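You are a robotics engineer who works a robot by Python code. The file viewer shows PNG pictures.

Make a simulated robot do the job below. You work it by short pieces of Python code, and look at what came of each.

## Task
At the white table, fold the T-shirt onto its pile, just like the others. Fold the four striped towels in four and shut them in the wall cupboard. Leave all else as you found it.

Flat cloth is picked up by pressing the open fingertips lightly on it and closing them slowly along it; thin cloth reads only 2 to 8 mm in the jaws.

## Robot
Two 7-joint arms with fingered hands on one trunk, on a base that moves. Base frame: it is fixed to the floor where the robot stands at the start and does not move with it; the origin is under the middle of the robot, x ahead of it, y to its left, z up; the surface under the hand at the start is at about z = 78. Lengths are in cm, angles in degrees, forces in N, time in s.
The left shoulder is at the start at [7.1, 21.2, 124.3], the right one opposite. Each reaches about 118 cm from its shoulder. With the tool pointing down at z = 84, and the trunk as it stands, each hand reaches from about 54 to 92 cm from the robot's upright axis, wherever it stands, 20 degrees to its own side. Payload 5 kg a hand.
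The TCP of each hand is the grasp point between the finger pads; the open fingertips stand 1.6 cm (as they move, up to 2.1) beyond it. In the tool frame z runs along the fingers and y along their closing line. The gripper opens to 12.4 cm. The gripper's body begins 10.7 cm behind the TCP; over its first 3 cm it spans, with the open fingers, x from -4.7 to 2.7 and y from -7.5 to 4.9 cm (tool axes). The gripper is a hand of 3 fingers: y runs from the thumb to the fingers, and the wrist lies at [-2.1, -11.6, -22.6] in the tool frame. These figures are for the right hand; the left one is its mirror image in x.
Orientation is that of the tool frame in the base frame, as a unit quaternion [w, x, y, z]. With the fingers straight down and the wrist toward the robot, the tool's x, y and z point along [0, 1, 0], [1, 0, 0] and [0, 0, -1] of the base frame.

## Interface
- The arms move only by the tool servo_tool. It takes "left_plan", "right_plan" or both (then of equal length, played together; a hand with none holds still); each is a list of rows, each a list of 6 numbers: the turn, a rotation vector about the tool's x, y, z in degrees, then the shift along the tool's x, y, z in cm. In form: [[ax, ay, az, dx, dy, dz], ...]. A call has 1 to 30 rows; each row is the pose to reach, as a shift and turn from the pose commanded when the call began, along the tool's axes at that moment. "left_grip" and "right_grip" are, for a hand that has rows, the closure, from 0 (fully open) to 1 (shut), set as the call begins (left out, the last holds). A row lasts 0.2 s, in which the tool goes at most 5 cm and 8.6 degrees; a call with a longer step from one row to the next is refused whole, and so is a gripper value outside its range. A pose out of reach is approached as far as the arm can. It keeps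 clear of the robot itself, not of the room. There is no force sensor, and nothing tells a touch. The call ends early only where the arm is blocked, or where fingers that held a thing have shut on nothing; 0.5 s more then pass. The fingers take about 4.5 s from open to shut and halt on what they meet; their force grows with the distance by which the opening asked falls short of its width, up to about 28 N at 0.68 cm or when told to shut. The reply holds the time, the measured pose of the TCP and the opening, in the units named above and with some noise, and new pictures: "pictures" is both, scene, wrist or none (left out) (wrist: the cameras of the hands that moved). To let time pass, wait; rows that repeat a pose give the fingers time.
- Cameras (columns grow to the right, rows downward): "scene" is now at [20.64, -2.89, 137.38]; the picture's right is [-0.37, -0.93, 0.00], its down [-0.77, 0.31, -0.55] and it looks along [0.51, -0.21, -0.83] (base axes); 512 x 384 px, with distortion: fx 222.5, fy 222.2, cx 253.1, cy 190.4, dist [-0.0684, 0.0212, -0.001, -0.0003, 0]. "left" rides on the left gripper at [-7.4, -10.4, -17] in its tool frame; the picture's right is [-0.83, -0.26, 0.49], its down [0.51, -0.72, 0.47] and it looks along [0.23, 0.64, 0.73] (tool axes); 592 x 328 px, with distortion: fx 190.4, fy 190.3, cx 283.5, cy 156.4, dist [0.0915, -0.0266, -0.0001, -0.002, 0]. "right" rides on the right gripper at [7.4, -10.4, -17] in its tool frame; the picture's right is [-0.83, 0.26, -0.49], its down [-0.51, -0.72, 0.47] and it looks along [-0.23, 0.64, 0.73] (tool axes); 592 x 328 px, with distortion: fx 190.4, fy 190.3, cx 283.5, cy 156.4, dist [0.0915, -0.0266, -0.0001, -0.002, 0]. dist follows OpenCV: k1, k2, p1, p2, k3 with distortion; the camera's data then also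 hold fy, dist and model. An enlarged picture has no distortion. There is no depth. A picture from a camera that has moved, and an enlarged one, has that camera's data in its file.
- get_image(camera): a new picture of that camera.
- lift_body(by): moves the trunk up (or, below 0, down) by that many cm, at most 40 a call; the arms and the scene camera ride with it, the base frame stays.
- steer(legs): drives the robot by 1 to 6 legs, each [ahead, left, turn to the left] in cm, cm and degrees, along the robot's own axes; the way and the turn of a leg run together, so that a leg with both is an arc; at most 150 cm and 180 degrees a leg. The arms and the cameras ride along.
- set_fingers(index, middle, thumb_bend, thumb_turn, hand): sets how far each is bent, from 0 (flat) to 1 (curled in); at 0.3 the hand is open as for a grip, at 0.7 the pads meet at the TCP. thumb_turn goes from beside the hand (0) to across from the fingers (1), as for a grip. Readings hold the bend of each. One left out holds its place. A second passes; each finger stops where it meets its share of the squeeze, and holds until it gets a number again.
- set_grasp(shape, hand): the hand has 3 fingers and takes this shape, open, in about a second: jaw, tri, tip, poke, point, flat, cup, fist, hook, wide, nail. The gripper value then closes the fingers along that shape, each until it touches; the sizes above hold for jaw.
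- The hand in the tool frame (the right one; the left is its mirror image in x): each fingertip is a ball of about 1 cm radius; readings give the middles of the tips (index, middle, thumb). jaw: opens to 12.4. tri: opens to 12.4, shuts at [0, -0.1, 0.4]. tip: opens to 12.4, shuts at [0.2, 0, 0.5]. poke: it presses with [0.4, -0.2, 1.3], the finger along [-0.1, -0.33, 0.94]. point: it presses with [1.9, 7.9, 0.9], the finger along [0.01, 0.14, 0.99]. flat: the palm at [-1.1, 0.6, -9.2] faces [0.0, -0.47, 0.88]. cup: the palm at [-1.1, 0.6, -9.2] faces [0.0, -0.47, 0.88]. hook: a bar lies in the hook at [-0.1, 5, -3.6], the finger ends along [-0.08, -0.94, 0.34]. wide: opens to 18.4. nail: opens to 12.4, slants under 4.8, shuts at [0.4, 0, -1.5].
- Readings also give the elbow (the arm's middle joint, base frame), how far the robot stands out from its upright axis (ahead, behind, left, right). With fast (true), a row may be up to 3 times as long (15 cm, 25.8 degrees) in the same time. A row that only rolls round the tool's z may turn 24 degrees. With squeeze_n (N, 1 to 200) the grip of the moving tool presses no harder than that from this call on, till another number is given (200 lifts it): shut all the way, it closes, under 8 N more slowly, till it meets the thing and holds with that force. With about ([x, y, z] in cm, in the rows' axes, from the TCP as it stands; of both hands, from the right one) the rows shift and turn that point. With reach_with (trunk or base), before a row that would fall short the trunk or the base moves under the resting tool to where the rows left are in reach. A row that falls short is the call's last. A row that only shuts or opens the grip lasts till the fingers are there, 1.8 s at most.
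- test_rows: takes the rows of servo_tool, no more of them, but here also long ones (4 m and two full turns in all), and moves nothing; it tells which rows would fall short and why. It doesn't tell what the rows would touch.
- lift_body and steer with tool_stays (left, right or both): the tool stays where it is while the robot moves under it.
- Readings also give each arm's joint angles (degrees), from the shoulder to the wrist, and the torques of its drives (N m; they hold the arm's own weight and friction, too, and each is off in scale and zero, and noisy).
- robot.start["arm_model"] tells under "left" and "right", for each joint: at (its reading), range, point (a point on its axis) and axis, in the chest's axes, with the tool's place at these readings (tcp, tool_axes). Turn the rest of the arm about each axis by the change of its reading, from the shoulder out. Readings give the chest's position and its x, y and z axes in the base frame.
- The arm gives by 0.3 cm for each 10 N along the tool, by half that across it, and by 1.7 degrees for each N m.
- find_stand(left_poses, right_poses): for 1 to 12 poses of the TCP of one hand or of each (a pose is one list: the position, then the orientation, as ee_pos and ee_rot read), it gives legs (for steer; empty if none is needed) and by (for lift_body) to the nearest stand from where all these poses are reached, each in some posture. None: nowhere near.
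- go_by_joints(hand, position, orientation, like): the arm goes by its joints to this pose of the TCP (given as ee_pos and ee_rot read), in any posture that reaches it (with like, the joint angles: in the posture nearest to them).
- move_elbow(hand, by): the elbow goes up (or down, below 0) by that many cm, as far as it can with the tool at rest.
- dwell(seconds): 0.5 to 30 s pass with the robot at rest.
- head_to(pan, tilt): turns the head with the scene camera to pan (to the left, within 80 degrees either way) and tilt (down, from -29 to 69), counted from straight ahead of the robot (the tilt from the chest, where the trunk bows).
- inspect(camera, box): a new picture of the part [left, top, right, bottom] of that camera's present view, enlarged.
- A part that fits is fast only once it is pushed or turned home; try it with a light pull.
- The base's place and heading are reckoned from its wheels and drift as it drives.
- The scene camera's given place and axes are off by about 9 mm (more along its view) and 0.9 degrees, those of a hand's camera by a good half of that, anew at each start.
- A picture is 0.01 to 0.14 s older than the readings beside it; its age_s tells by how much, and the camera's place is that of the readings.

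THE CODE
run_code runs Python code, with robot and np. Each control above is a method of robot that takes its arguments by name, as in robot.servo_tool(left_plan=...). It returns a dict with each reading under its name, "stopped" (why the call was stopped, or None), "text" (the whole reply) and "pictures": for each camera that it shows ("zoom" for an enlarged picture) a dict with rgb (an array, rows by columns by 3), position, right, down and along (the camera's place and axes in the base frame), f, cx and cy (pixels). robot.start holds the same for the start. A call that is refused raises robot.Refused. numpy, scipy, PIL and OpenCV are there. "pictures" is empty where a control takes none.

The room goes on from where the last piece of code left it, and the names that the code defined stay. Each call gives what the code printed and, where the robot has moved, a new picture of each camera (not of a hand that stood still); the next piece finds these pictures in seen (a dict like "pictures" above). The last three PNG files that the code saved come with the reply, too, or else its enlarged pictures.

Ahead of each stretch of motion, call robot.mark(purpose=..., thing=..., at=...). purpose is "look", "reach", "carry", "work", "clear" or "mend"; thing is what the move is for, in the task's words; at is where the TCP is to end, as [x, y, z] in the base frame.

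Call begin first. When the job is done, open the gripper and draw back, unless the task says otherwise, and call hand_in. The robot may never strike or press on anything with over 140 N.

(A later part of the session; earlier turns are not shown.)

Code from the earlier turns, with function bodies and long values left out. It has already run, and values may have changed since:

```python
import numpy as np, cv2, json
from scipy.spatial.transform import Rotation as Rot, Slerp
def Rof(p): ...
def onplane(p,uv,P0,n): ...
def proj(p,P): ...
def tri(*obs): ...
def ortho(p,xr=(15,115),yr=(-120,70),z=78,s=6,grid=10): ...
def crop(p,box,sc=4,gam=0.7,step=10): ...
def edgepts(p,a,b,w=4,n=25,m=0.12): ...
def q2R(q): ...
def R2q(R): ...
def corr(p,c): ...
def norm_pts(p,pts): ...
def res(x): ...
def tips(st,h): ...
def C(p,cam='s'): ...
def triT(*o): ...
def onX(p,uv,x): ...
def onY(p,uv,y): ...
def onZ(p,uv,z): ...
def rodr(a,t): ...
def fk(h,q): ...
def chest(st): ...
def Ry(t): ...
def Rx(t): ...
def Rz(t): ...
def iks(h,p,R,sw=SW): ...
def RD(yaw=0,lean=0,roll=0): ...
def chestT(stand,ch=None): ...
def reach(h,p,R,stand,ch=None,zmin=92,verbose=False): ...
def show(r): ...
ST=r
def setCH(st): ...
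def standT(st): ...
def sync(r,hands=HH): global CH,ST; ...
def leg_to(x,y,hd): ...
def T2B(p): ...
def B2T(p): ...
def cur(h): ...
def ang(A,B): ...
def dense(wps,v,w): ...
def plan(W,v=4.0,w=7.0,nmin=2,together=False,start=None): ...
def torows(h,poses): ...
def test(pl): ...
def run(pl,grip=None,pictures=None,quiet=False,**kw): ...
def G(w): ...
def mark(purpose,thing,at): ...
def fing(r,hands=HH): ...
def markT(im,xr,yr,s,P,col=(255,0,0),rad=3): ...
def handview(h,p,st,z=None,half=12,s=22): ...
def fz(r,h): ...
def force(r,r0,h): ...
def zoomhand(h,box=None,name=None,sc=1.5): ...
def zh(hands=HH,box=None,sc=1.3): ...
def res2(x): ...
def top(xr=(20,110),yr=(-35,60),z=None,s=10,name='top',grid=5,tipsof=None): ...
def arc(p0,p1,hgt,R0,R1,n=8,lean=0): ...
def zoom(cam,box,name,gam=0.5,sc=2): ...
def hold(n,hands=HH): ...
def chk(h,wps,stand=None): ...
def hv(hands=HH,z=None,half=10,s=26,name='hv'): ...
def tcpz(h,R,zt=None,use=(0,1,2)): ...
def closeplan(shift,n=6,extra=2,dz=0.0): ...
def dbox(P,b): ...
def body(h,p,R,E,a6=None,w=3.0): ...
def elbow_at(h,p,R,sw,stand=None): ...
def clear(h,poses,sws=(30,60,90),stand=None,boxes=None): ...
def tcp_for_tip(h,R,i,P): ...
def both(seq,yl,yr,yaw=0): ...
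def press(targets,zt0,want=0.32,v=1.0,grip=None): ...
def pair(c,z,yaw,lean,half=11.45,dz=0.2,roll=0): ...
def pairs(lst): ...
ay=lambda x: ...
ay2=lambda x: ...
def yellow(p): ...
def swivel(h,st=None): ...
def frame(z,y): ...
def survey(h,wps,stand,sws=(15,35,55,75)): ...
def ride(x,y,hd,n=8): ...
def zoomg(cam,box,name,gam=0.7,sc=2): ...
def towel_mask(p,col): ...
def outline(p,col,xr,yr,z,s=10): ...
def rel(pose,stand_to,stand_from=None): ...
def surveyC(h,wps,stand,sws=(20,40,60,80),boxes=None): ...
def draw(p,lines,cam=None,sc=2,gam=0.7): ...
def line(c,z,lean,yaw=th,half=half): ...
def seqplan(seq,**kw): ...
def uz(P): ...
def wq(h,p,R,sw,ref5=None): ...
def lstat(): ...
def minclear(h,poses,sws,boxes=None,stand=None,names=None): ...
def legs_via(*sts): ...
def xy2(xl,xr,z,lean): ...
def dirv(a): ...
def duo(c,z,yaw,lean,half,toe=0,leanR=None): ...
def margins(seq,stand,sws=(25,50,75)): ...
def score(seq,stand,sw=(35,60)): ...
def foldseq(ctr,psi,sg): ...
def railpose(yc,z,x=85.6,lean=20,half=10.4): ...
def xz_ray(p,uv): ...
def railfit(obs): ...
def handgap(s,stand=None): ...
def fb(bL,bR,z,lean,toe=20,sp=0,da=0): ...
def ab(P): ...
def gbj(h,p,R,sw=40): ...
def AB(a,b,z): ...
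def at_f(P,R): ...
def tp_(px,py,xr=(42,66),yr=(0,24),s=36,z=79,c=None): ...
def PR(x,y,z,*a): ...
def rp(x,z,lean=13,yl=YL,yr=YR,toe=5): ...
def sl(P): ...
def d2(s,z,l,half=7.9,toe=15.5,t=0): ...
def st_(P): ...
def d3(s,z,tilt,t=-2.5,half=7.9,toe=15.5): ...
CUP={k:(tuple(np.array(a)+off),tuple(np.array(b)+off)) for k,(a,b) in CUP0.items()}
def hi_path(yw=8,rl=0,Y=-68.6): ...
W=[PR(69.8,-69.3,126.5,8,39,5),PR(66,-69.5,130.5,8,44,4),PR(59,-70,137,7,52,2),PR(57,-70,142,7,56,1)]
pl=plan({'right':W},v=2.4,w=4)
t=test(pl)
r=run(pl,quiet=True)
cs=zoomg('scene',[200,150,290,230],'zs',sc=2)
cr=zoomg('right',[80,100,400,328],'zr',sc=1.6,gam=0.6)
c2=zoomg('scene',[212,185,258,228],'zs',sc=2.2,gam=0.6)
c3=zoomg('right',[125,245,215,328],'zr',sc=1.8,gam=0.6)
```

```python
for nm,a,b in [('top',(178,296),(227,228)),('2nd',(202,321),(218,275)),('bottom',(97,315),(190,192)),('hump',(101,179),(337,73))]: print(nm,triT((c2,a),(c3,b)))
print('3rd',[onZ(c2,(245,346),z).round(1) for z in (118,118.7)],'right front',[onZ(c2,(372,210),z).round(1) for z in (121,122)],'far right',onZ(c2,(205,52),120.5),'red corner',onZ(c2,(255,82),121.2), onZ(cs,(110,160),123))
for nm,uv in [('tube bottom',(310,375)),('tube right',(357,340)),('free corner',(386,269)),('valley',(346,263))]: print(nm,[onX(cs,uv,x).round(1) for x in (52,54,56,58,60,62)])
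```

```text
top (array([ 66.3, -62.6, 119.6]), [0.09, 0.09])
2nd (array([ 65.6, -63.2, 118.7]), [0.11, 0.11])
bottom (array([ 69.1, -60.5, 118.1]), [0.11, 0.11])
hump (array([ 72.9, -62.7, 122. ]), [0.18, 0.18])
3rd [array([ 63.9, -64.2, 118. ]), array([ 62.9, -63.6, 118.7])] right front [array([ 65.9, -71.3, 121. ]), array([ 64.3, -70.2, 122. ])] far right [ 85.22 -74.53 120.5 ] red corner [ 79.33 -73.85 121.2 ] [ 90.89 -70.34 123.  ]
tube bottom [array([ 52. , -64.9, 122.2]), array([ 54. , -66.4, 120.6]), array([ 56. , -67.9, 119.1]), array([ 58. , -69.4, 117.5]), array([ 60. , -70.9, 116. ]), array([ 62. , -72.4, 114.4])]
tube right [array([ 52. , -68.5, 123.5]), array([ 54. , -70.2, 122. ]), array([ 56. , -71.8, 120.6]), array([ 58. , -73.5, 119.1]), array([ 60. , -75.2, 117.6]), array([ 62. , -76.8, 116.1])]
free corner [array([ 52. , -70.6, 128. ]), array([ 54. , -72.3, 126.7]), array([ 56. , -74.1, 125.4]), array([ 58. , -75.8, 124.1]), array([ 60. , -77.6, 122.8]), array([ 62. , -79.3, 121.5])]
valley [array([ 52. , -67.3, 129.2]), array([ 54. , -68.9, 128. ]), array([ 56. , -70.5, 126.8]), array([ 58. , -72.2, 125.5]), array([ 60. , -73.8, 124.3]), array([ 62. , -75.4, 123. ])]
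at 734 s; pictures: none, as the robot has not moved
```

```python
W=[PR(60.5,-68.8,143,7,66,2),PR(64,-68.3,141.8,7,72,3),PR(67,-68,139.6,7,75,4),PR(71,-67.8,136.8,7,74,5),PR(75.5,-67.6,134,8,66,6),PR(80,-67.4,130.5,8,52,7),PR(84,-67.3,127.2,8,42,7)]
surveyC('right',W,standT(ST),sws=(25,40,60))
pl=plan({'right':W},v=1.8,w=4)
for p,R in pl['right'][::2]:
    tp=p+np.array(ST['right_fingertips'])@R.T; k=p+np.array([[0,4.2,-3],[0,5.2,-6],[0,5.2,-9],[0,4.9,-12]])@R.T
    print(p.round(1),'tips',dbox(tp,CUP['ceil']).min().round(1)-1,'back',dbox(k,CUP['ceil']).round(1))
```

```text
r [ 60. -69. 143.]  | 25: m27 q6=-47 E[ 11. -73. 105.] cei7.8 doo12.4 | 40: m27 q6=-37 E[  6. -80. 109.] cei7.8 doo12.4 | 60: m27 q6=-25 E[  0. -87. 118.] cei7.8 fen8.3
   r [ 64. -68. 142.]  | 25: m32 q6=-36 E[ 11. -72. 104.] cei4.8 doo10.1 | 40: m32 q6=-26 E[  7. -79. 108.] cei4.8 doo10.1 | 60: m32 q6=-15 E[  2. -86. 117.] cei4.8 fen9.3
   r [ 67. -68. 140.]  | 25: m37 q6=-29 E[ 12. -71. 103.] cei2.1 doo8.5 | 40: m37 q6=-18 E[  8. -78. 108.] cei2.1 doo8.5 | 60: m37 q6=-10 E[  4. -85. 116.] cei2.1 doo8.5
   r [ 71. -68. 137.]  | 25: m43 q6=-26 E[ 13. -70. 104.] cei0.2 doo7.3 | 40: m43 q6=-15 E[ 10. -77. 108.] cei0.2 doo7.3 | 60: m43 q6=-6 E[  7. -84. 116.] cei0.2 doo7.3
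   r [ 76. -68. 134.]  | 25: m44 q6=-32 E[ 16. -70. 106.] cei2.0 doo7.2 | 40: m50 q6=-22 E[ 13. -77. 110.] cei2.0 doo7.2 | 60: m50 q6=-9 E[ 10. -84. 118.] cei2.0 doo7.2
   r [ 80. -67. 130.]  | 25: m43 q6=-43 E[ 20. -70. 110.] cei3.0 han5.9 | 40: m52 q6=-34 E[ 18. -76. 114.] cei3.0 han5.9 | 60: m59 q6=-21 E[ 15. -82. 121.] cei3.0 han5.9
   r [ 84. -67. 127.]  | 25: m41 q6=-49 E[ 24. -70. 113.] doo4.2 han4.5 | 40: m49 q6=-41 E[ 22. -75. 117.] doo4.2 han4.5 | 60: m58 q6=-30 E[ 19. -80. 123.] doo4.2 han4.5
[ 57.4 -69.8 142.3] tips 8.6 back [ 9.9 12.1 14.9 17.9]
[ 60.1 -68.9 143. ] tips 5.8 back [ 7.9 10.5 13.5 16.4]
[ 63.5 -68.4 142. ] tips 3.5 back [ 5.   7.6 10.6 13.5]
[ 66.5 -68.  140. ] tips 4.4 back [ 2.4  4.9  7.7 10.7]
[ 69.5 -67.9 137.8] tips 6.6 back [2.7 2.1 4.7 7.6]
[ 72.5 -67.7 135.8] tips 8.6 back [4.6 2.7 2.1 4.2]
[ 75.6 -67.6 133.9] tips 10.5 back [6.4 4.3 3.  2.1]
[ 78.2 -67.5 132. ] tips 12.5 back [8.3 5.9 4.3 2.9]
[ 80.8 -67.4 129.8] tips 14.7 back [10.4  7.7  5.8  4.1]
[ 83.5 -67.3 127.6] tips 16.9 back [12.7  9.9  7.7  5.8]
at 734 s; pictures: none, as the robot has not moved
```

```python
W=[PR(61,-68.8,143,1,66,2),PR(65,-68,141.8,-5,74,3)]
surveyC('right',W,standT(ST),sws=(25,40,60))
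mark('carry','yellow towel',[95,-66.5,126.5])
pl=plan({'right':W},v=1.5,w=4); t=test(pl); assert 'every row' in t['text']
r=run(pl,quiet=True); fing(r,['right']); print(swivel('right'),B2T(r['right_elbow']),r['right_joint angles'])
cs=zoomg('scene',[195,135,295,230],'zs',sc=2); cr=zoomg('right',[80,100,400,328],'zr',sc=1.6,gam=0.6)
```

```text
r [ 61. -69. 143.]  | 25: m25 q6=-47 E[ 11. -73. 105.] cei7.4 doo11.9 | 40: m25 q6=-39 E[  7. -80. 109.] cei7.4 doo11.9 | 60: m25 q6=-31 E[  1. -87. 119.] cei7.4 fen8.4
   r [ 65. -68. 142.]  | 25: m28 q6=-34 E[ 12. -70. 103.] cei4.1 doo8.8 | 40: m28 q6=-30 E[  8. -78. 108.] cei4.1 doo8.8 | 60: m28 q6=-30 E[  4. -86. 117.] cei4.1 doo8.8
7 rows; every row is in reach
right fingertips at the last pose, as now bent (base frame): [[43.3, -83.3, 141.7], [42.8, -85.4, 141.8], [42.3, -84.2, 139.5]]
 right err=[-0.01 -0.18 -0.02] w=0.0 bend=[0.71, 0.71, 0.61, 1.0] tipz=[141.74 141.87 139.64] tool=[[0.9, 0.07, 0.44], [-1.44, 0.25, 0.49], [-0.35, -2.15, 0.26]]
24.0 [ 11.93 -70.04 102.6 ] [43.4, 22.2, -5.4, 115.4, 24.7, -33.8, 9.1]
at 737 s; pictures: scene, right, zs.png, zr.png
```

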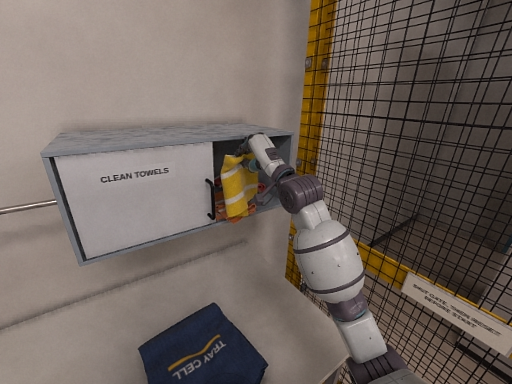

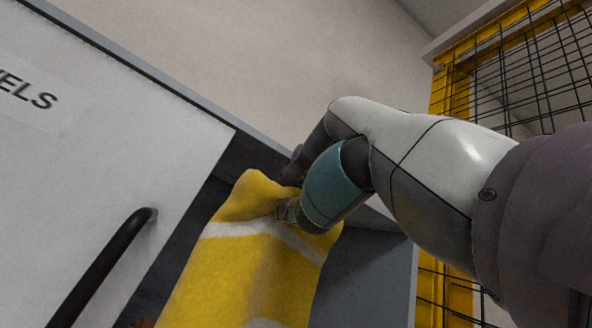

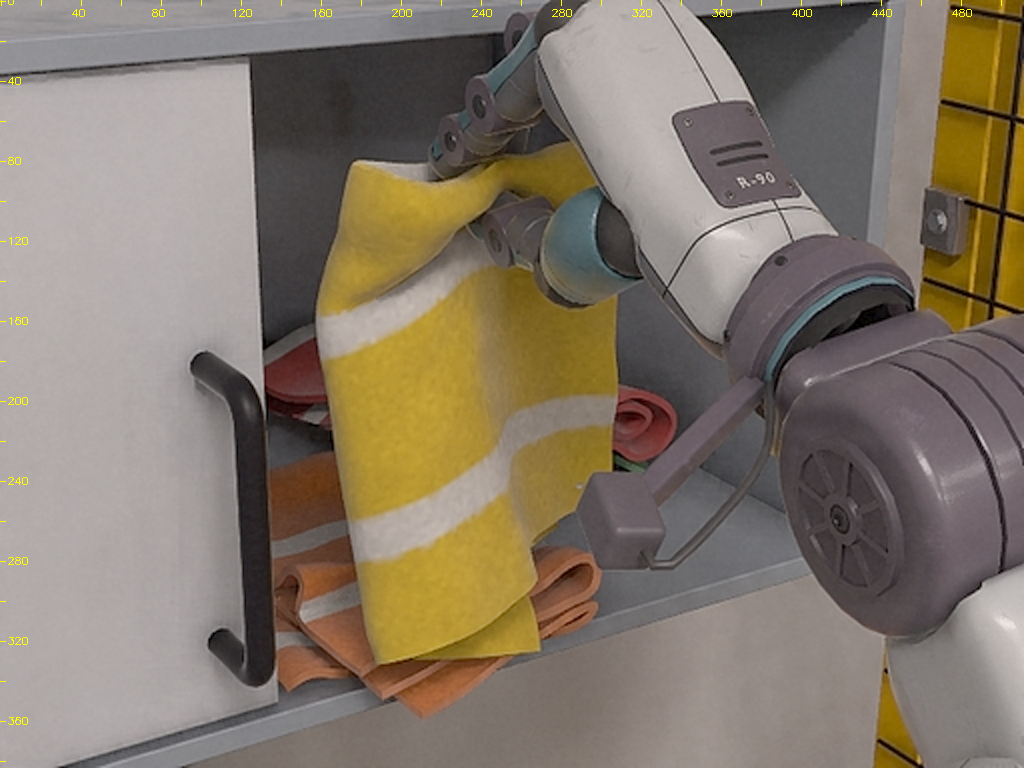

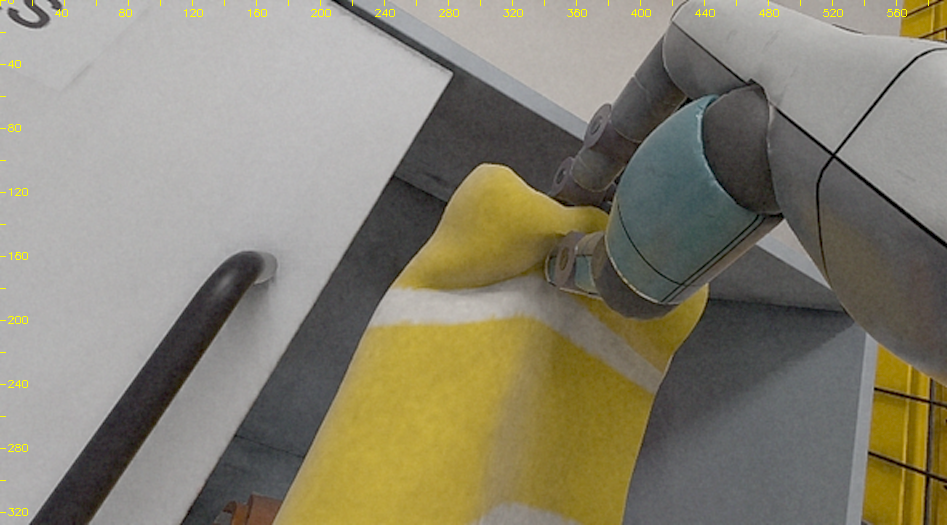

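```python
W=[PR(66.6,-67.9,140.9,-5,76,3),PR(68.4,-67.8,138.3,-3,77,3),PR(71.2,-67.7,135.4,1,75,4),PR(75.5,-67.6,133.3,6,66,6),PR(79.5,-67.4,130.5,8,53,7),PR(83,-67.3,127.5,8,43,7)]
surveyC('right',W,standT(ST),sws=(20,35,50))
pl=plan({'right':W},v=1.7,w=4); t=test(pl); assert 'every row' in t['text']
print(minclear('right',pl['right'],(20,40),CUP))
r=run(pl,quiet=True); fing(r,['right']); print(swivel('right'),B2T(r['right_elbow']),r['right_joint angles'])
cs=zoomg('scene',[200,160,290,235],'zs',sc=2); cr=zoomg('right',[80,100,400,328],'zr',sc=1.6,gam=0.6)
```

```text
r [ 67. -68. 141.]  | 20: m31 q6=-30 E[ 13. -67. 101.] cei2.7 doo7.8 | 35: m31 q6=-26 E[  9. -75. 105.] cei2.7 doo7.8 | 50: m31 q6=-26 E[  6. -82. 112.] cei2.7 doo7.8
   r [ 68. -68. 138.]  | 20: m35 q6=-25 E[ 13. -67. 101.] cei1.3 doo7.1 | 35: m35 q6=-20 E[  9. -74. 105.] cei1.3 doo7.1 | 50: m35 q6=-20 E[  7. -81. 111.] cei1.3 doo7.1
   r [ 71. -68. 135.]  | 20: m40 q6=-24 E[ 13. -67. 101.] cei1.6 doo6.6 | 35: m41 q6=-16 E[ 10. -74. 105.] cei1.6 doo6.6 | 50: m41 q6=-13 E[  8. -80. 111.] cei1.6 doo6.6
   r [ 76. -68. 133.]  | 20: m41 q6=-34 E[ 17. -68. 104.] cei2.7 doo7.0 | 35: m49 q6=-24 E[ 14. -75. 108.] cei2.7 doo7.0 | 50: m49 q6=-15 E[ 11. -80. 113.] cei2.7 doo7.0
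   r [ 80. -67. 130.]  | 20: m40 q6=-45 E[ 21. -68. 108.] cei3.2 han6.2 | 35: m49 q6=-36 E[ 18. -75. 112.] cei3.2 han6.2 | 50: m58 q6=-27 E[ 16. -80. 116.] cei3.2 han6.2
   r [ 83. -67. 128.]  | 20: m38 q6=-52 E[ 24. -68. 112.] han4.5 cei4.8 | 35: m47 q6=-44 E[ 21. -74. 115.] han4.5 cei4.8 | 50: m55 q6=-35 E[ 19. -78. 119.] han4.5 cei4.8
16 rows; every row is in reach
right fingertips at the last pose, as now bent (base frame): [[60.6, -87.6, 127.3], [60.6, -89.9, 127.2], [58.7, -88.6, 125.7]]
1.0429603813079584
 right err=[-0.02 -0.16 -0.05] w=0.0 bend=[0.71, 0.72, 0.61, 1.0] tipz=[127.15 127.13 125.69] tool=[[0.79, -0.07, 0.45], [-1.32, 0.13, 0.4], [-0.4, -2.27, 0.24]]
56.0 [ 18.71 -79.78 121.1 ] [71.9, 34.3, -44.5, 77.3, 67.9, -31.2, -2.1]
at 740 s; pictures: scene, right, zs.png, zr.png
```

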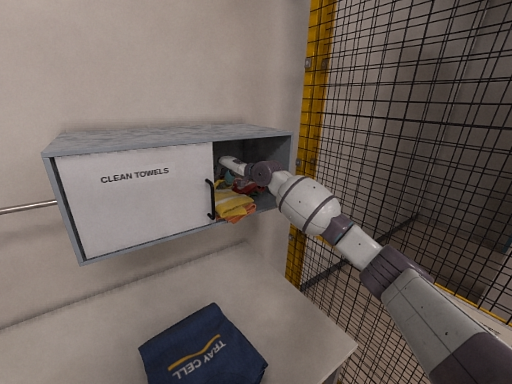

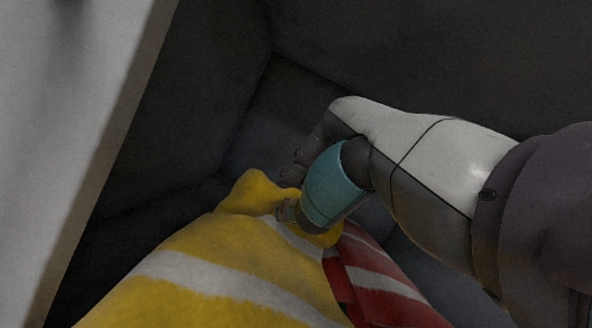

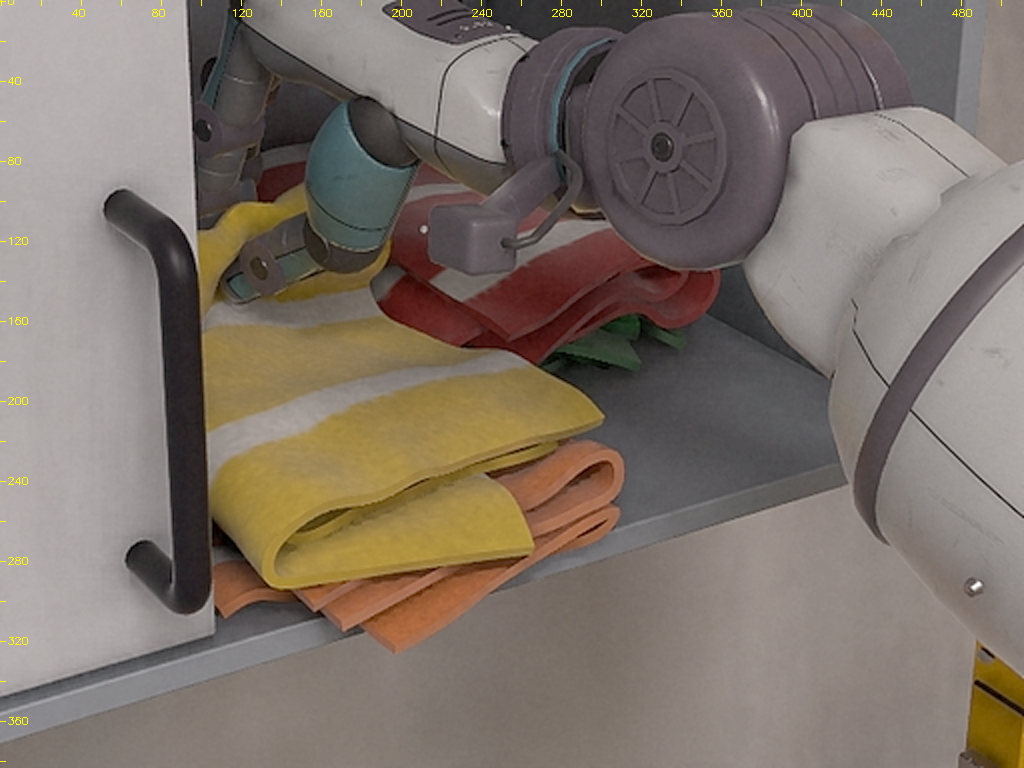

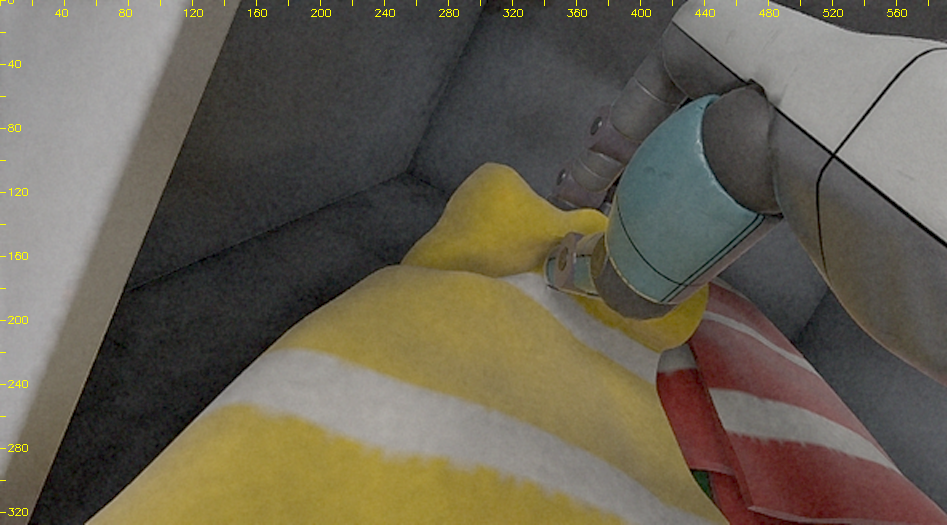

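```python
pl=plan({'right':[PR(85,-67.1,126.2,8,41,7),PR(89,-66.7,125.8,9,40,7)]},v=1.2)
r=run(pl,quiet=True); fing(r,['right'])
cs=zoomg('scene',[200,160,290,235],'zs',sc=2); cr=zoomg('right',[80,100,400,328],'zr',sc=1.6,gam=0.6)
```

```text
right err=[-0.02 -0.15 -0.01] w=0.0 bend=[0.71, 0.72, 0.61, 1.0] tipz=[125.48 125.44 124.11] tool=[[0.79, -0.07, 0.45], [-1.32, 0.13, 0.4], [-0.4, -2.27, 0.24]]
at 742 s; pictures: scene, right, zs.png, zr.png
```

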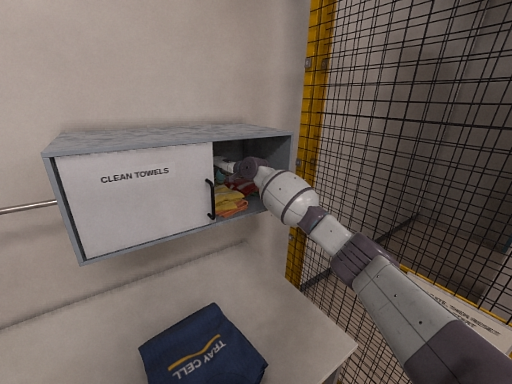

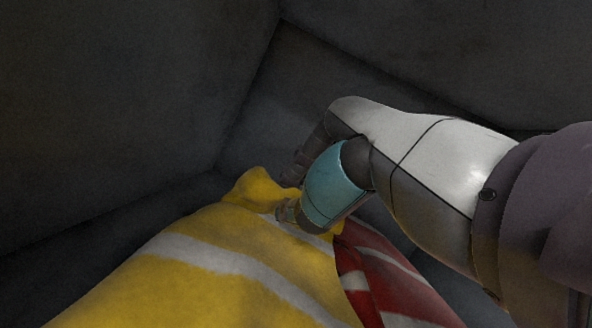

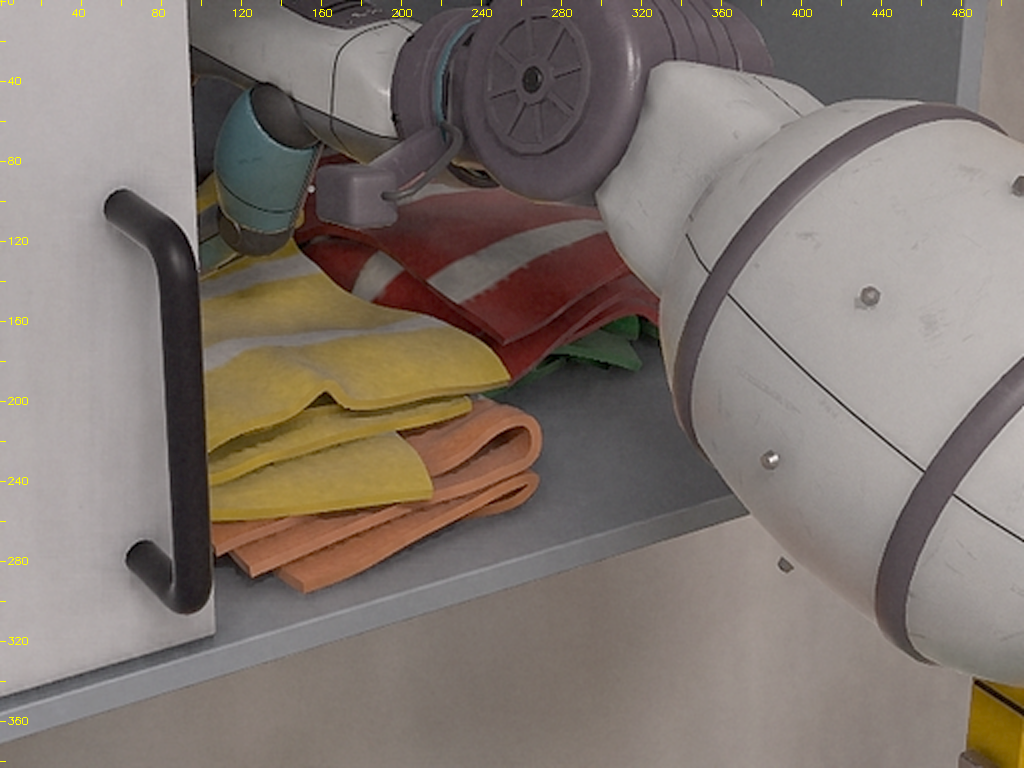

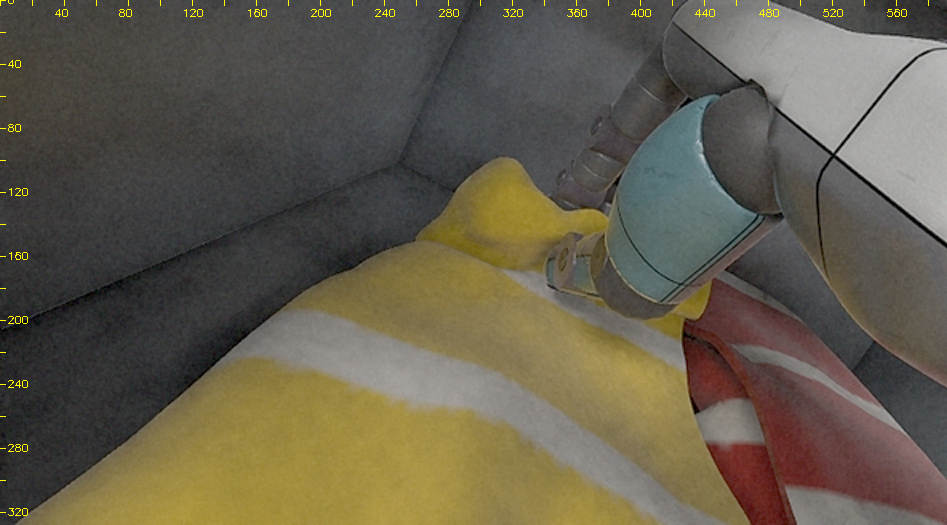

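```python
print(onZ(cs,(151,296),118.5),onZ(cs,(215,250),121.3))
pl=plan({'right':[PR(94,-66.2,125.9,9,40,7)]},v=1.2)
r=run(pl,quiet=True); fing(r,['right'])
cs=zoomg('scene',[200,160,290,235],'zs',sc=2); cr=zoomg('right',[80,100,400,328],'zr',sc=1.6,gam=0.6)
```

```text
[ 68.47 -63.06 118.5 ] [ 67.37 -67.58 121.3 ]
 right err=[-0.03 -0.12  0.  ] w=0.0 bend=[0.71, 0.72, 0.61, 1.0] tipz=[125.59 125.56 124.22] tool=[[0.79, -0.07, 0.45], [-1.32, 0.13, 0.4], [-0.4, -2.27, 0.24]]
at 744 s; pictures: scene, right, zs.png, zr.png
```

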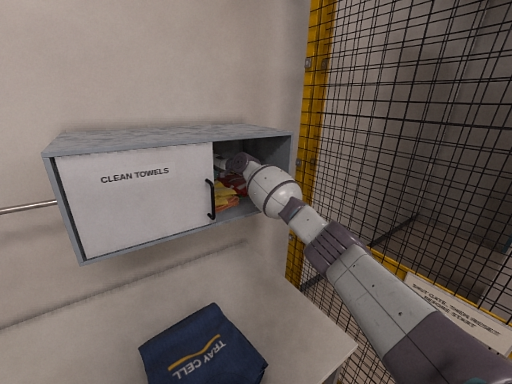

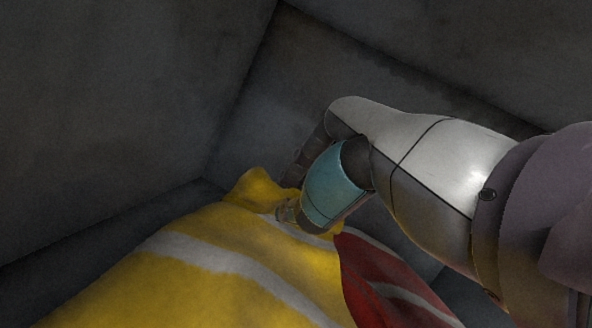

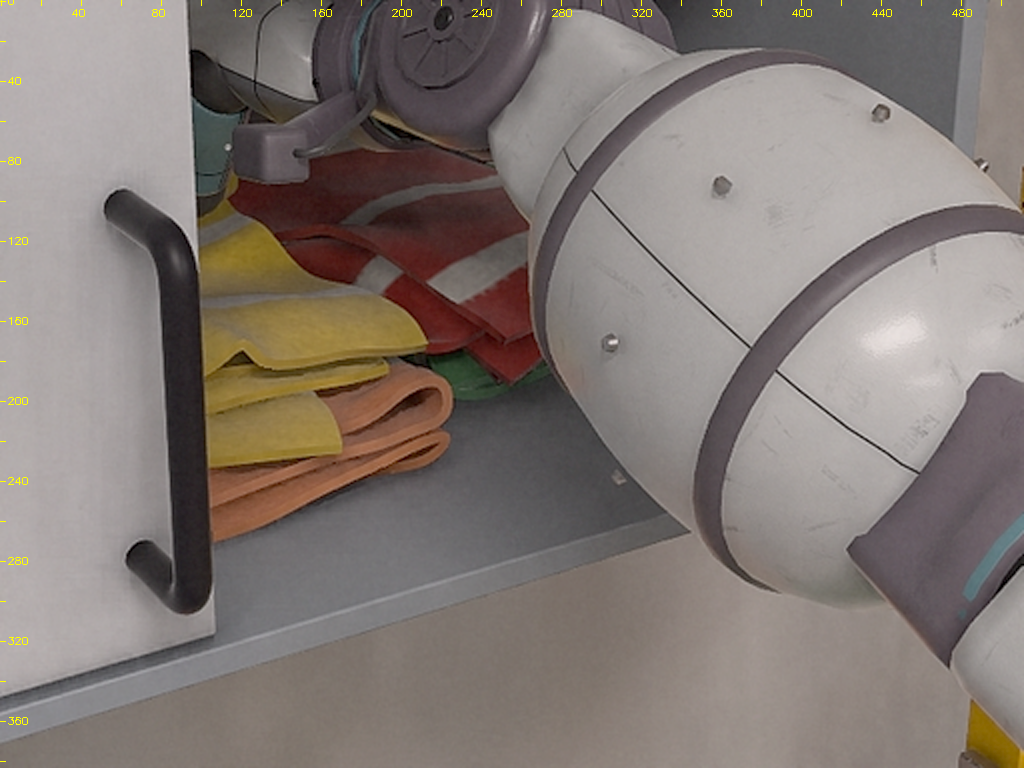

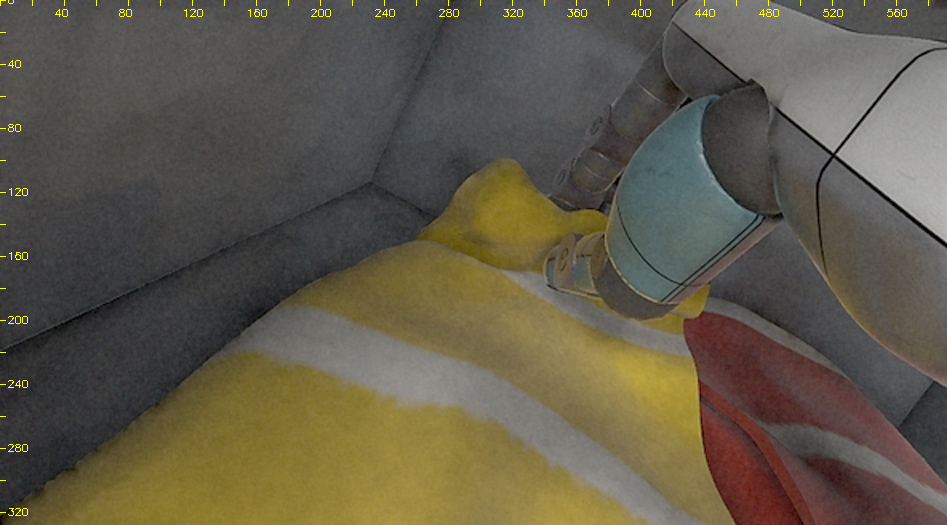

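```python
print(onZ(cs,(110,270),118.5),onZ(cs,(170,227),121.3))
r=run(plan({'right':[PR(95,-66.1,126.1,9,40,7)]},v=0.6),quiet=True)
mark('clear','yellow towel',[60,-66,130])
pl=plan({'right':[PR(95.7,-66.1,127.6,9,45,7)]},v=0.4,w=1.2,nmin=7)
r=run(pl,grip={'right':G(4.2)},quiet=True); fing(r,['right'])
cs=zoomg('scene',[200,160,290,235],'zs',sc=2); cr=zoomg('right',[120,110,400,328],'zr',sc=1.6,gam=0.6)
```

```text
[ 73.44 -62.42 118.5 ] [ 72.27 -66.76 121.3 ]
 right err=[-0.01 -0.17  0.  ] w=4.29 bend=[0.57, 0.56, 0.56, 1.0] tipz=[129.38 129.26 125.12] tool=[[0.73, 2.95, 0.5], [-1.61, 3.08, 0.51], [0.02, -3.26, 0.27]]
at 746 s; pictures: scene, right, zs.png, zr.png
```

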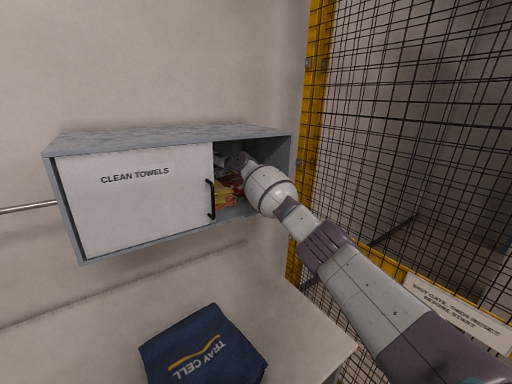

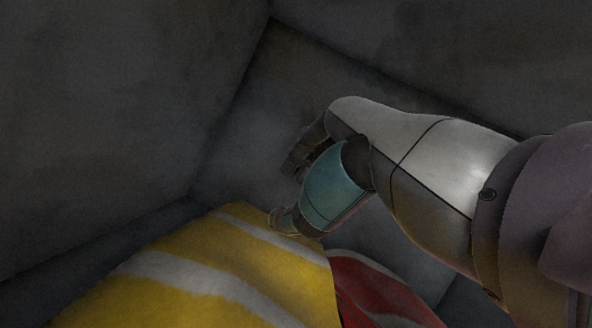

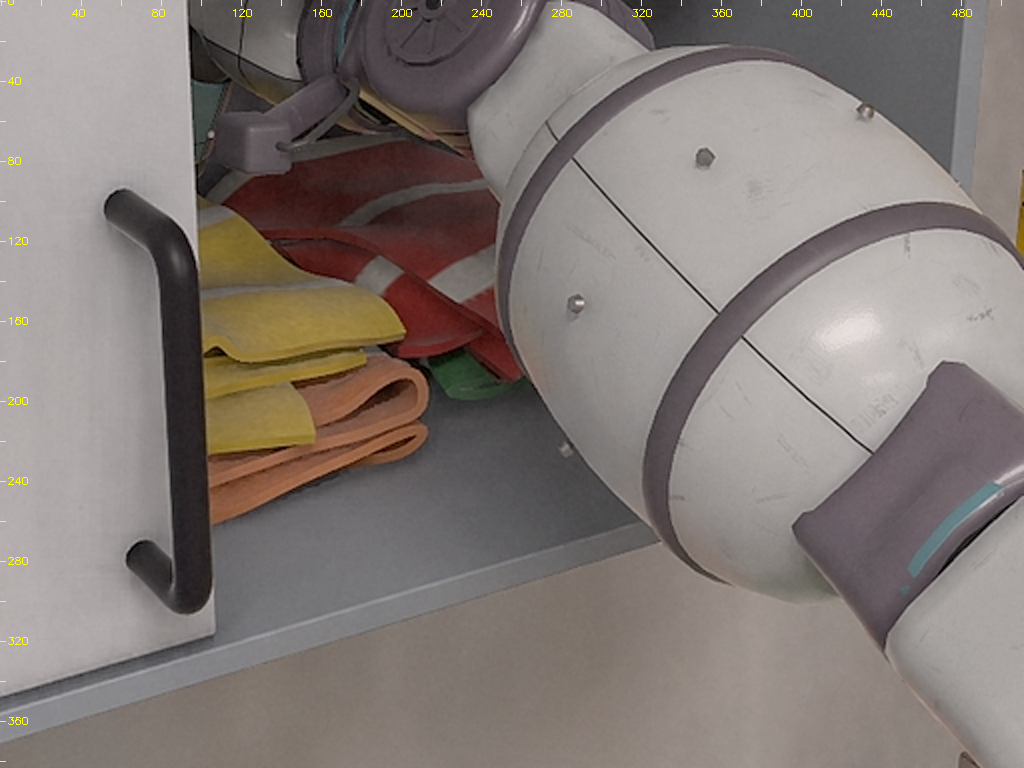

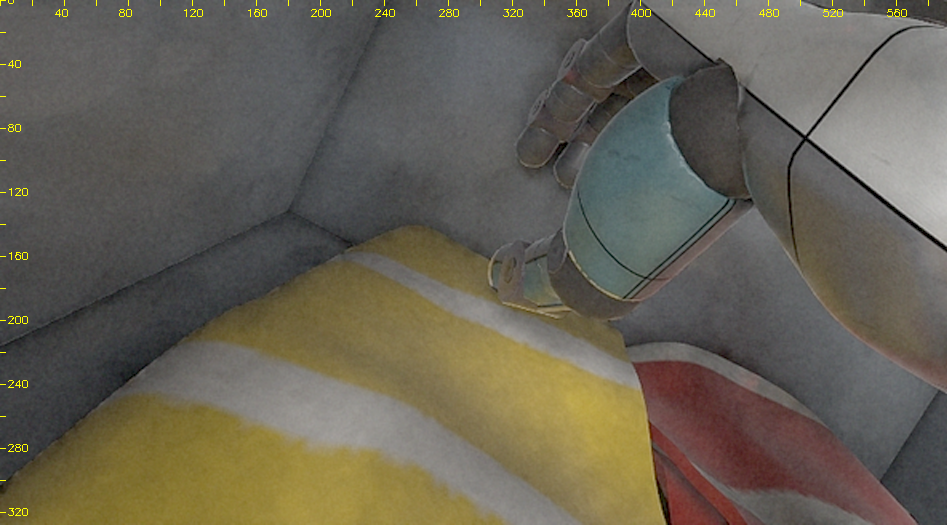

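```python
def RH(yaw=0,pitch=0): return Rz(np.radians(yaw))@Ry(np.radians(pitch))@frame([1,0,0],[0,-1,0])
s_=standT(ST)
for st in (s_,(-14,-26,-16)):
  for yw in (0,15,30):
    print(st,yw)
    for p in [(56,-57,128),(64.2,-56.9,128),(64.2,-73,128),(64.2,-89,128),(56,-89,128)]:
        e=elbow_at('right',np.array(p,float),RH(yw),[10,30,50,70],st)
        print('  ',p,'OUT' if e is None else [(int(m),int(q[5]),int(E[1])) for E,m,q in zip(*e)])
```

```text
(np.float64(-3.5015032315658674), np.float64(-23.476368439759455), np.float64(-18.400000000000002)) 0
   (56, -57, 128) [(12, -72, -55), (12, -84, -68), (12, -94, -78), (0, -102, -84)]
   (64.2, -56.9, 128) [(23, -68, -55), (23, -80, -67), (14, -89, -76), (-1, -96, -81)]
   (64.2, -73, 128) [(27, -55, -57), (27, -62, -69), (20, -69, -79), (3, -75, -85)]
   (64.2, -89, 128) [(33, -45, -61), (39, -47, -71), (28, -51, -80), (8, -55, -86)]
   (56, -89, 128) [(28, -49, -59), (28, -49, -69), (28, -52, -79), (12, -55, -86)]
(np.float64(-3.5015032315658674), np.float64(-23.476368439759455), np.float64(-18.400000000000002)) 15
   (56, -57, 128) [(10, -60, -55), (10, -66, -68), (10, -72, -79), (2, -79, -86)]
   (64.2, -56.9, 128) [(21, -57, -56), (21, -63, -68), (19, -69, -78), (1, -75, -84)]
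   (64.2, -73, 128) [(28, -48, -58), (28, -48, -69), (28, -50, -79), (8, -53, -86)]
   (64.2, -89, 128) [(35, -44, -63), (42, -38, -72), (42, -34, -80), (19, -33, -86)]
   (56, -89, 128) [(32, -50, -61), (32, -42, -70), (32, -36, -79), (24, -34, -86)]
(np.float64(-3.5015032315658674), np.float64(-23.476368439759455), np.float64(-18.400000000000002)) 30
   (56, -57, 128) [(11, -54, -55), (11, -51, -68), (11, -51, -79), (8, -54, -87)]
   (64.2, -56.9, 128) [(22, -50, -56), (22, -48, -68), (22, -49, -79), (6, -51, -85)]
   (64.2, -73, 128) [(32, -49, -59), (32, -41, -70), (32, -34, -79), (20, -31, -86)]
   (64.2, -89, 128) [(38, -51, -65), (49, -39, -73), (49, -27, -81), (49, -16, -87)]
   (56, -89, 128) [(37, -58, -64), (39, -44, -72), (39, -31, -79), (39, -18, -86)]
(-14, -26, -16) 0
   (56, -57, 128) [(25, -70, -56), (25, -81, -68), (14, -91, -77), (-1, -98, -82)]
   (64.2, -56.9, 128) [(25, -65, -55), (26, -76, -66), (12, -85, -74), (-2, -91, -79)]
   (64.2, -73, 128) [(29, -53, -59), (32, -61, -70), (17, -68, -79), (1, -74, -85)]
   (64.2, -89, 128) [(33, -41, -64), (42, -46, -73), (23, -51, -81), (5, -55, -87)]
   (56, -89, 128) [(33, -45, -62), (38, -49, -73), (27, -53, -82), (8, -58, -89)]
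(-14, -26, -16) 15
   (56, -57, 128) [(22, -57, -57), (22, -65, -70), (18, -71, -79), (0, -77, -85)]
   (64.2, -56.9, 128) [(28, -53, -57), (33, -60, -68), (16, -66, -77), (0, -72, -83)]
   (64.2, -73, 128) [(31, -44, -61), (40, -46, -71), (25, -49, -80), (5, -53, -87)]
   (64.2, -89, 128) [(35, -38, -65), (49, -35, -74), (39, -33, -82), (13, -34, -88)]
   (56, -89, 128) [(35, -44, -64), (41, -39, -74), (41, -36, -82), (17, -36, -89)]
(-14, -26, -16) 30
   (56, -57, 128) [(23, -50, -58), (23, -49, -70), (23, -51, -81), (5, -54, -87)]
   (64.2, -56.9, 128) [(29, -45, -58), (35, -45, -70), (25, -47, -79), (3, -50, -85)]
   (64.2, -73, 128) [(32, -42, -62), (44, -36, -72), (44, -32, -81), (14, -31, -87)]
   (64.2, -89, 128) [(38, -43, -68), (51, -33, -76), (59, -23, -83), (43, -14, -88)]
   (56, -89, 128) [(37, -50, -67), (47, -38, -75), (47, -27, -83), (47, -17, -89)]
at 746 s; pictures: none, as the robot has not moved
```

```python
W=[PR(95,-66.6,130.3,8,52,6),PR(90,-67.5,132,8,58,5),PR(72,-68.5,132.3,7,58,3),PR(58,-70,131.5,6,58,0)]
surveyC('right',W,standT(ST),sws=(30,50,70))
pl=plan({'right':W},v=4,w=5); t=test(pl); assert 'every row' in t['text']
print(minclear('right',pl['right'],(35,60),CUP))
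r=run(pl,quiet=True); print(swivel('right'),B2T(r['right_elbow']),r['right_joint angles'])
cs=zoomg('scene',[200,160,275,220],'zs',sc=2,gam=0.6); cr=zoomg('right',[170,170,360,310],'zr',sc=1.9,gam=0.6)
```

```text
r [ 95. -67. 130.]  | 30: m37 q6=-30 E[ 30. -68. 121.] doo3.1 cei3.2 | 50: m43 q6=-21 E[ 28. -72. 125.] doo3.1 cei3.2 | 70: m48 q6=-12 E[ 27. -75. 130.] doo3.1 cei3.1
   r [ 90. -68. 132.]  | 30: m41 q6=-27 E[ 25. -70. 116.] cei2.4 doo2.8 | 50: m50 q6=-16 E[ 23. -75. 121.] cei2.4 doo2.8 | 70: m56 q6=-5 E[ 22. -79. 128.] cei2.4 doo2.8
   r [ 72. -68. 132.]  | 30: m44 q6=-39 E[ 13. -73. 106.] cei3.5 doo7.5 | 50: m44 q6=-27 E[  9. -81. 113.] cei3.5 doo7.5 | 70: m44 q6=-16 E[  7. -87. 123.] cei3.5 doo7.5
   r [ 58. -70. 132.]  | 30: m24 q6=-47 E[  3. -73. 101.] cei11.1 han12.8 | 50: m24 q6=-34 E[ -2. -82. 108.] cei11.1 han12.8 | 70: m24 q6=-24 E[ -6. -88. 119.] fen7.3 cei11.1
12 rows; every row is in reach
right fingertips at the last pose, as now bent (base frame): [[37.6, -83.4, 133.8], [37.2, -85.8, 133.9], [34.0, -83.6, 128.6]]
2.155391620145173
53.0 [ -3.11 -82.88 109.5 ] [35.6, 47.4, -10.9, 119.8, 42.4, -32.0, 17.1]
at 749 s; pictures: scene, right, zs.png, zr.png
```

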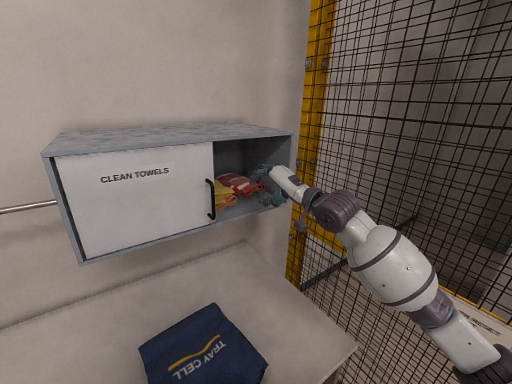

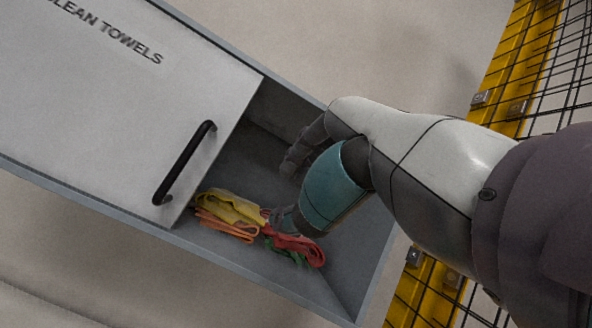

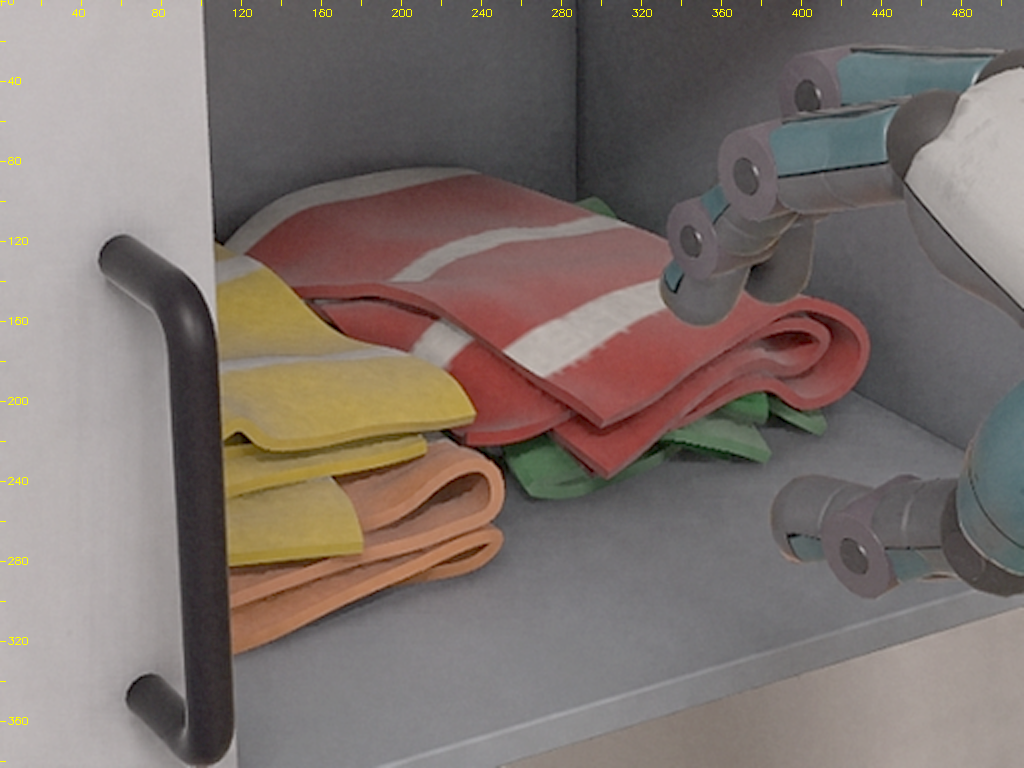

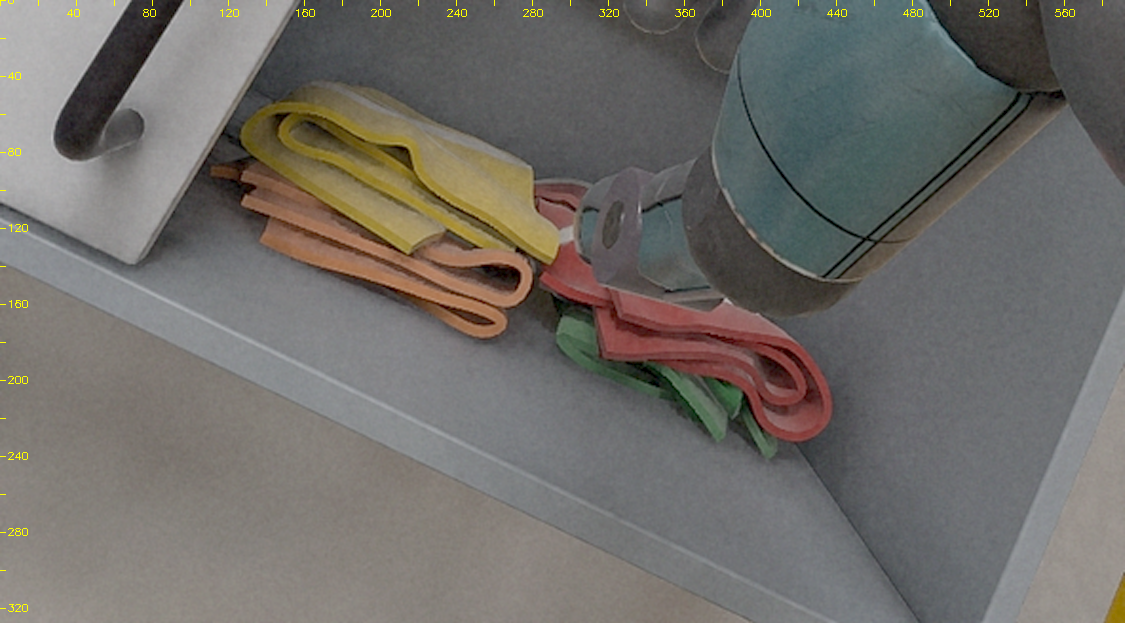

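```python
print('green',triT((cs,(411,215)),(cr,(406,240))),triT((cs,(383,230)),(cr,(379,231))))
print('yellow bottom corner',triT((cs,(180,276)),(cr,(216,133))),'orange corner',onZ(cr,(137,127),118.6),'yellow top corner',triT((cs,(237,208)),(cr,(293,137))))
c2=zoomg('scene',[190,168,250,228],'zs',sc=1.6); c3=zoomg('right',[130,105,250,225],'zr',sc=1.6)
```

```text
green (array([ 78.4, -87.4, 119. ]), [0.31, 0.31]) (array([ 77.6, -84.4, 118.9]), [0.31, 0.31])
yellow bottom corner (array([ 75.8, -67.7, 120.5]), [0.35, 0.35]) orange corner [ 75.76 -62.26 118.6 ] yellow top corner (array([ 79.8, -74.2, 122. ]), [0.37, 0.37])
at 749 s; pictures: zs.png, zr.png
```

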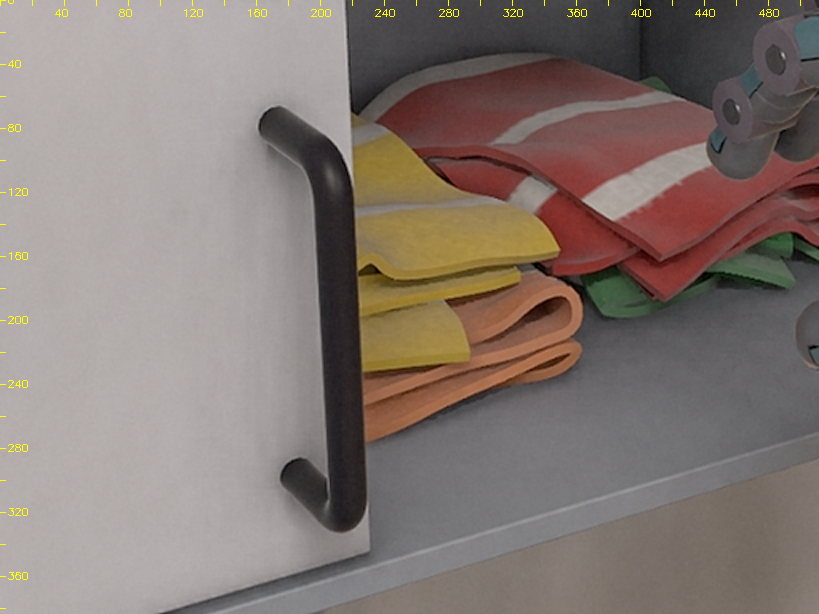

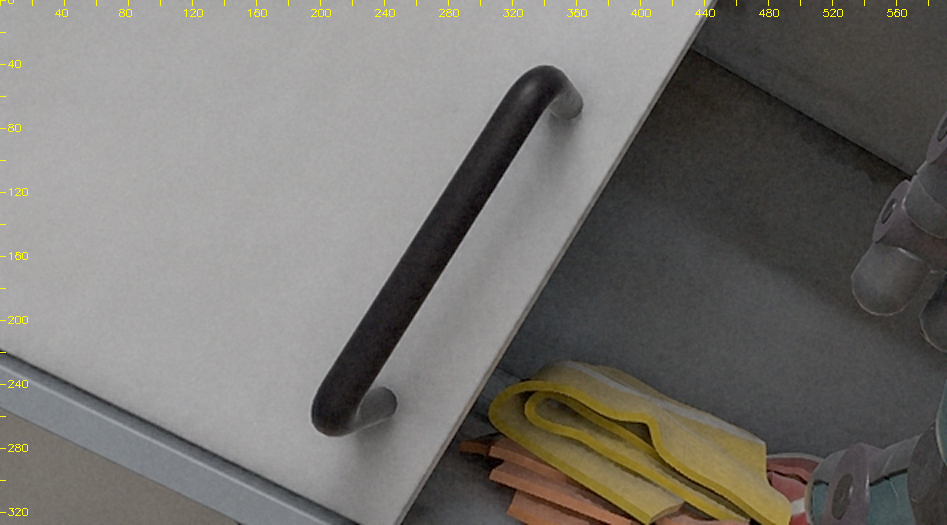

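```python
for a,b in [((217,318),(210,255)),((206,108),(328,58)),((173,78),(353,64)),((186,297),(236,253))]: print(triT((c2,a),(c3,b)))
Rh=RH(8)
Rm=Slerp([0,1],Rot.from_matrix([cur('right')[1],Rh]))(0.55).as_matrix()
W=[(np.array([57.5,-62,129.5]),Rm),(np.array([59.5,-57.6,128.2]),Rh)]
surveyC('right',W,standT(ST),sws=(15,30,50,70))
pl=plan({'right':W},v=3,w=7); t=test(pl); print(minclear('right',pl['right'],(30,55),CUP))
```

```text
(array([ 64.2, -57.1, 122.6]), [0.28, 0.28])
(array([ 64.1, -57. , 133.7]), [0.06, 0.06])
(array([ 67.8, -57.1, 134.2]), [0.27, 0.27])
(array([ 68. , -57.1, 122.2]), [0.3, 0.3])
   r [ 58. -62. 130.]  | 15: m14 q6=-45 E[  3. -59.  93.] han10.3 doo13.4 | 30: m14 q6=-46 E[  0. -69.  97.] han10.3 doo13.4 | 50: m14 q6=-50 E[ -2. -79. 106.] han10.3 doo13.4 | 70: m14 q6=-56 E[ -2. -87. 117.] fen8.6 han10.3
   r [ 60. -58. 128.]  | 15: m15 q6=-66 E[  6. -59.  94.] han7.6 doo11.1 | 30: m15 q6=-73 E[  6. -69.  99.] han7.6 doo11.1 | 50: m15 q6=-81 E[  8. -79. 108.] han7.6 doo11.1 | 70: m1 q6=-88 E[ 10. -85. 120.] han7.6 fen10.9
15 rows; every row is in reach
right fingertips at the last pose, as now bent (base frame): [[40.5, -75.4, 129.0], [40.5, -75.5, 126.6], [41.2, -69.3, 128.2]]
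7.638715265479804
at 749 s; pictures: scene
```

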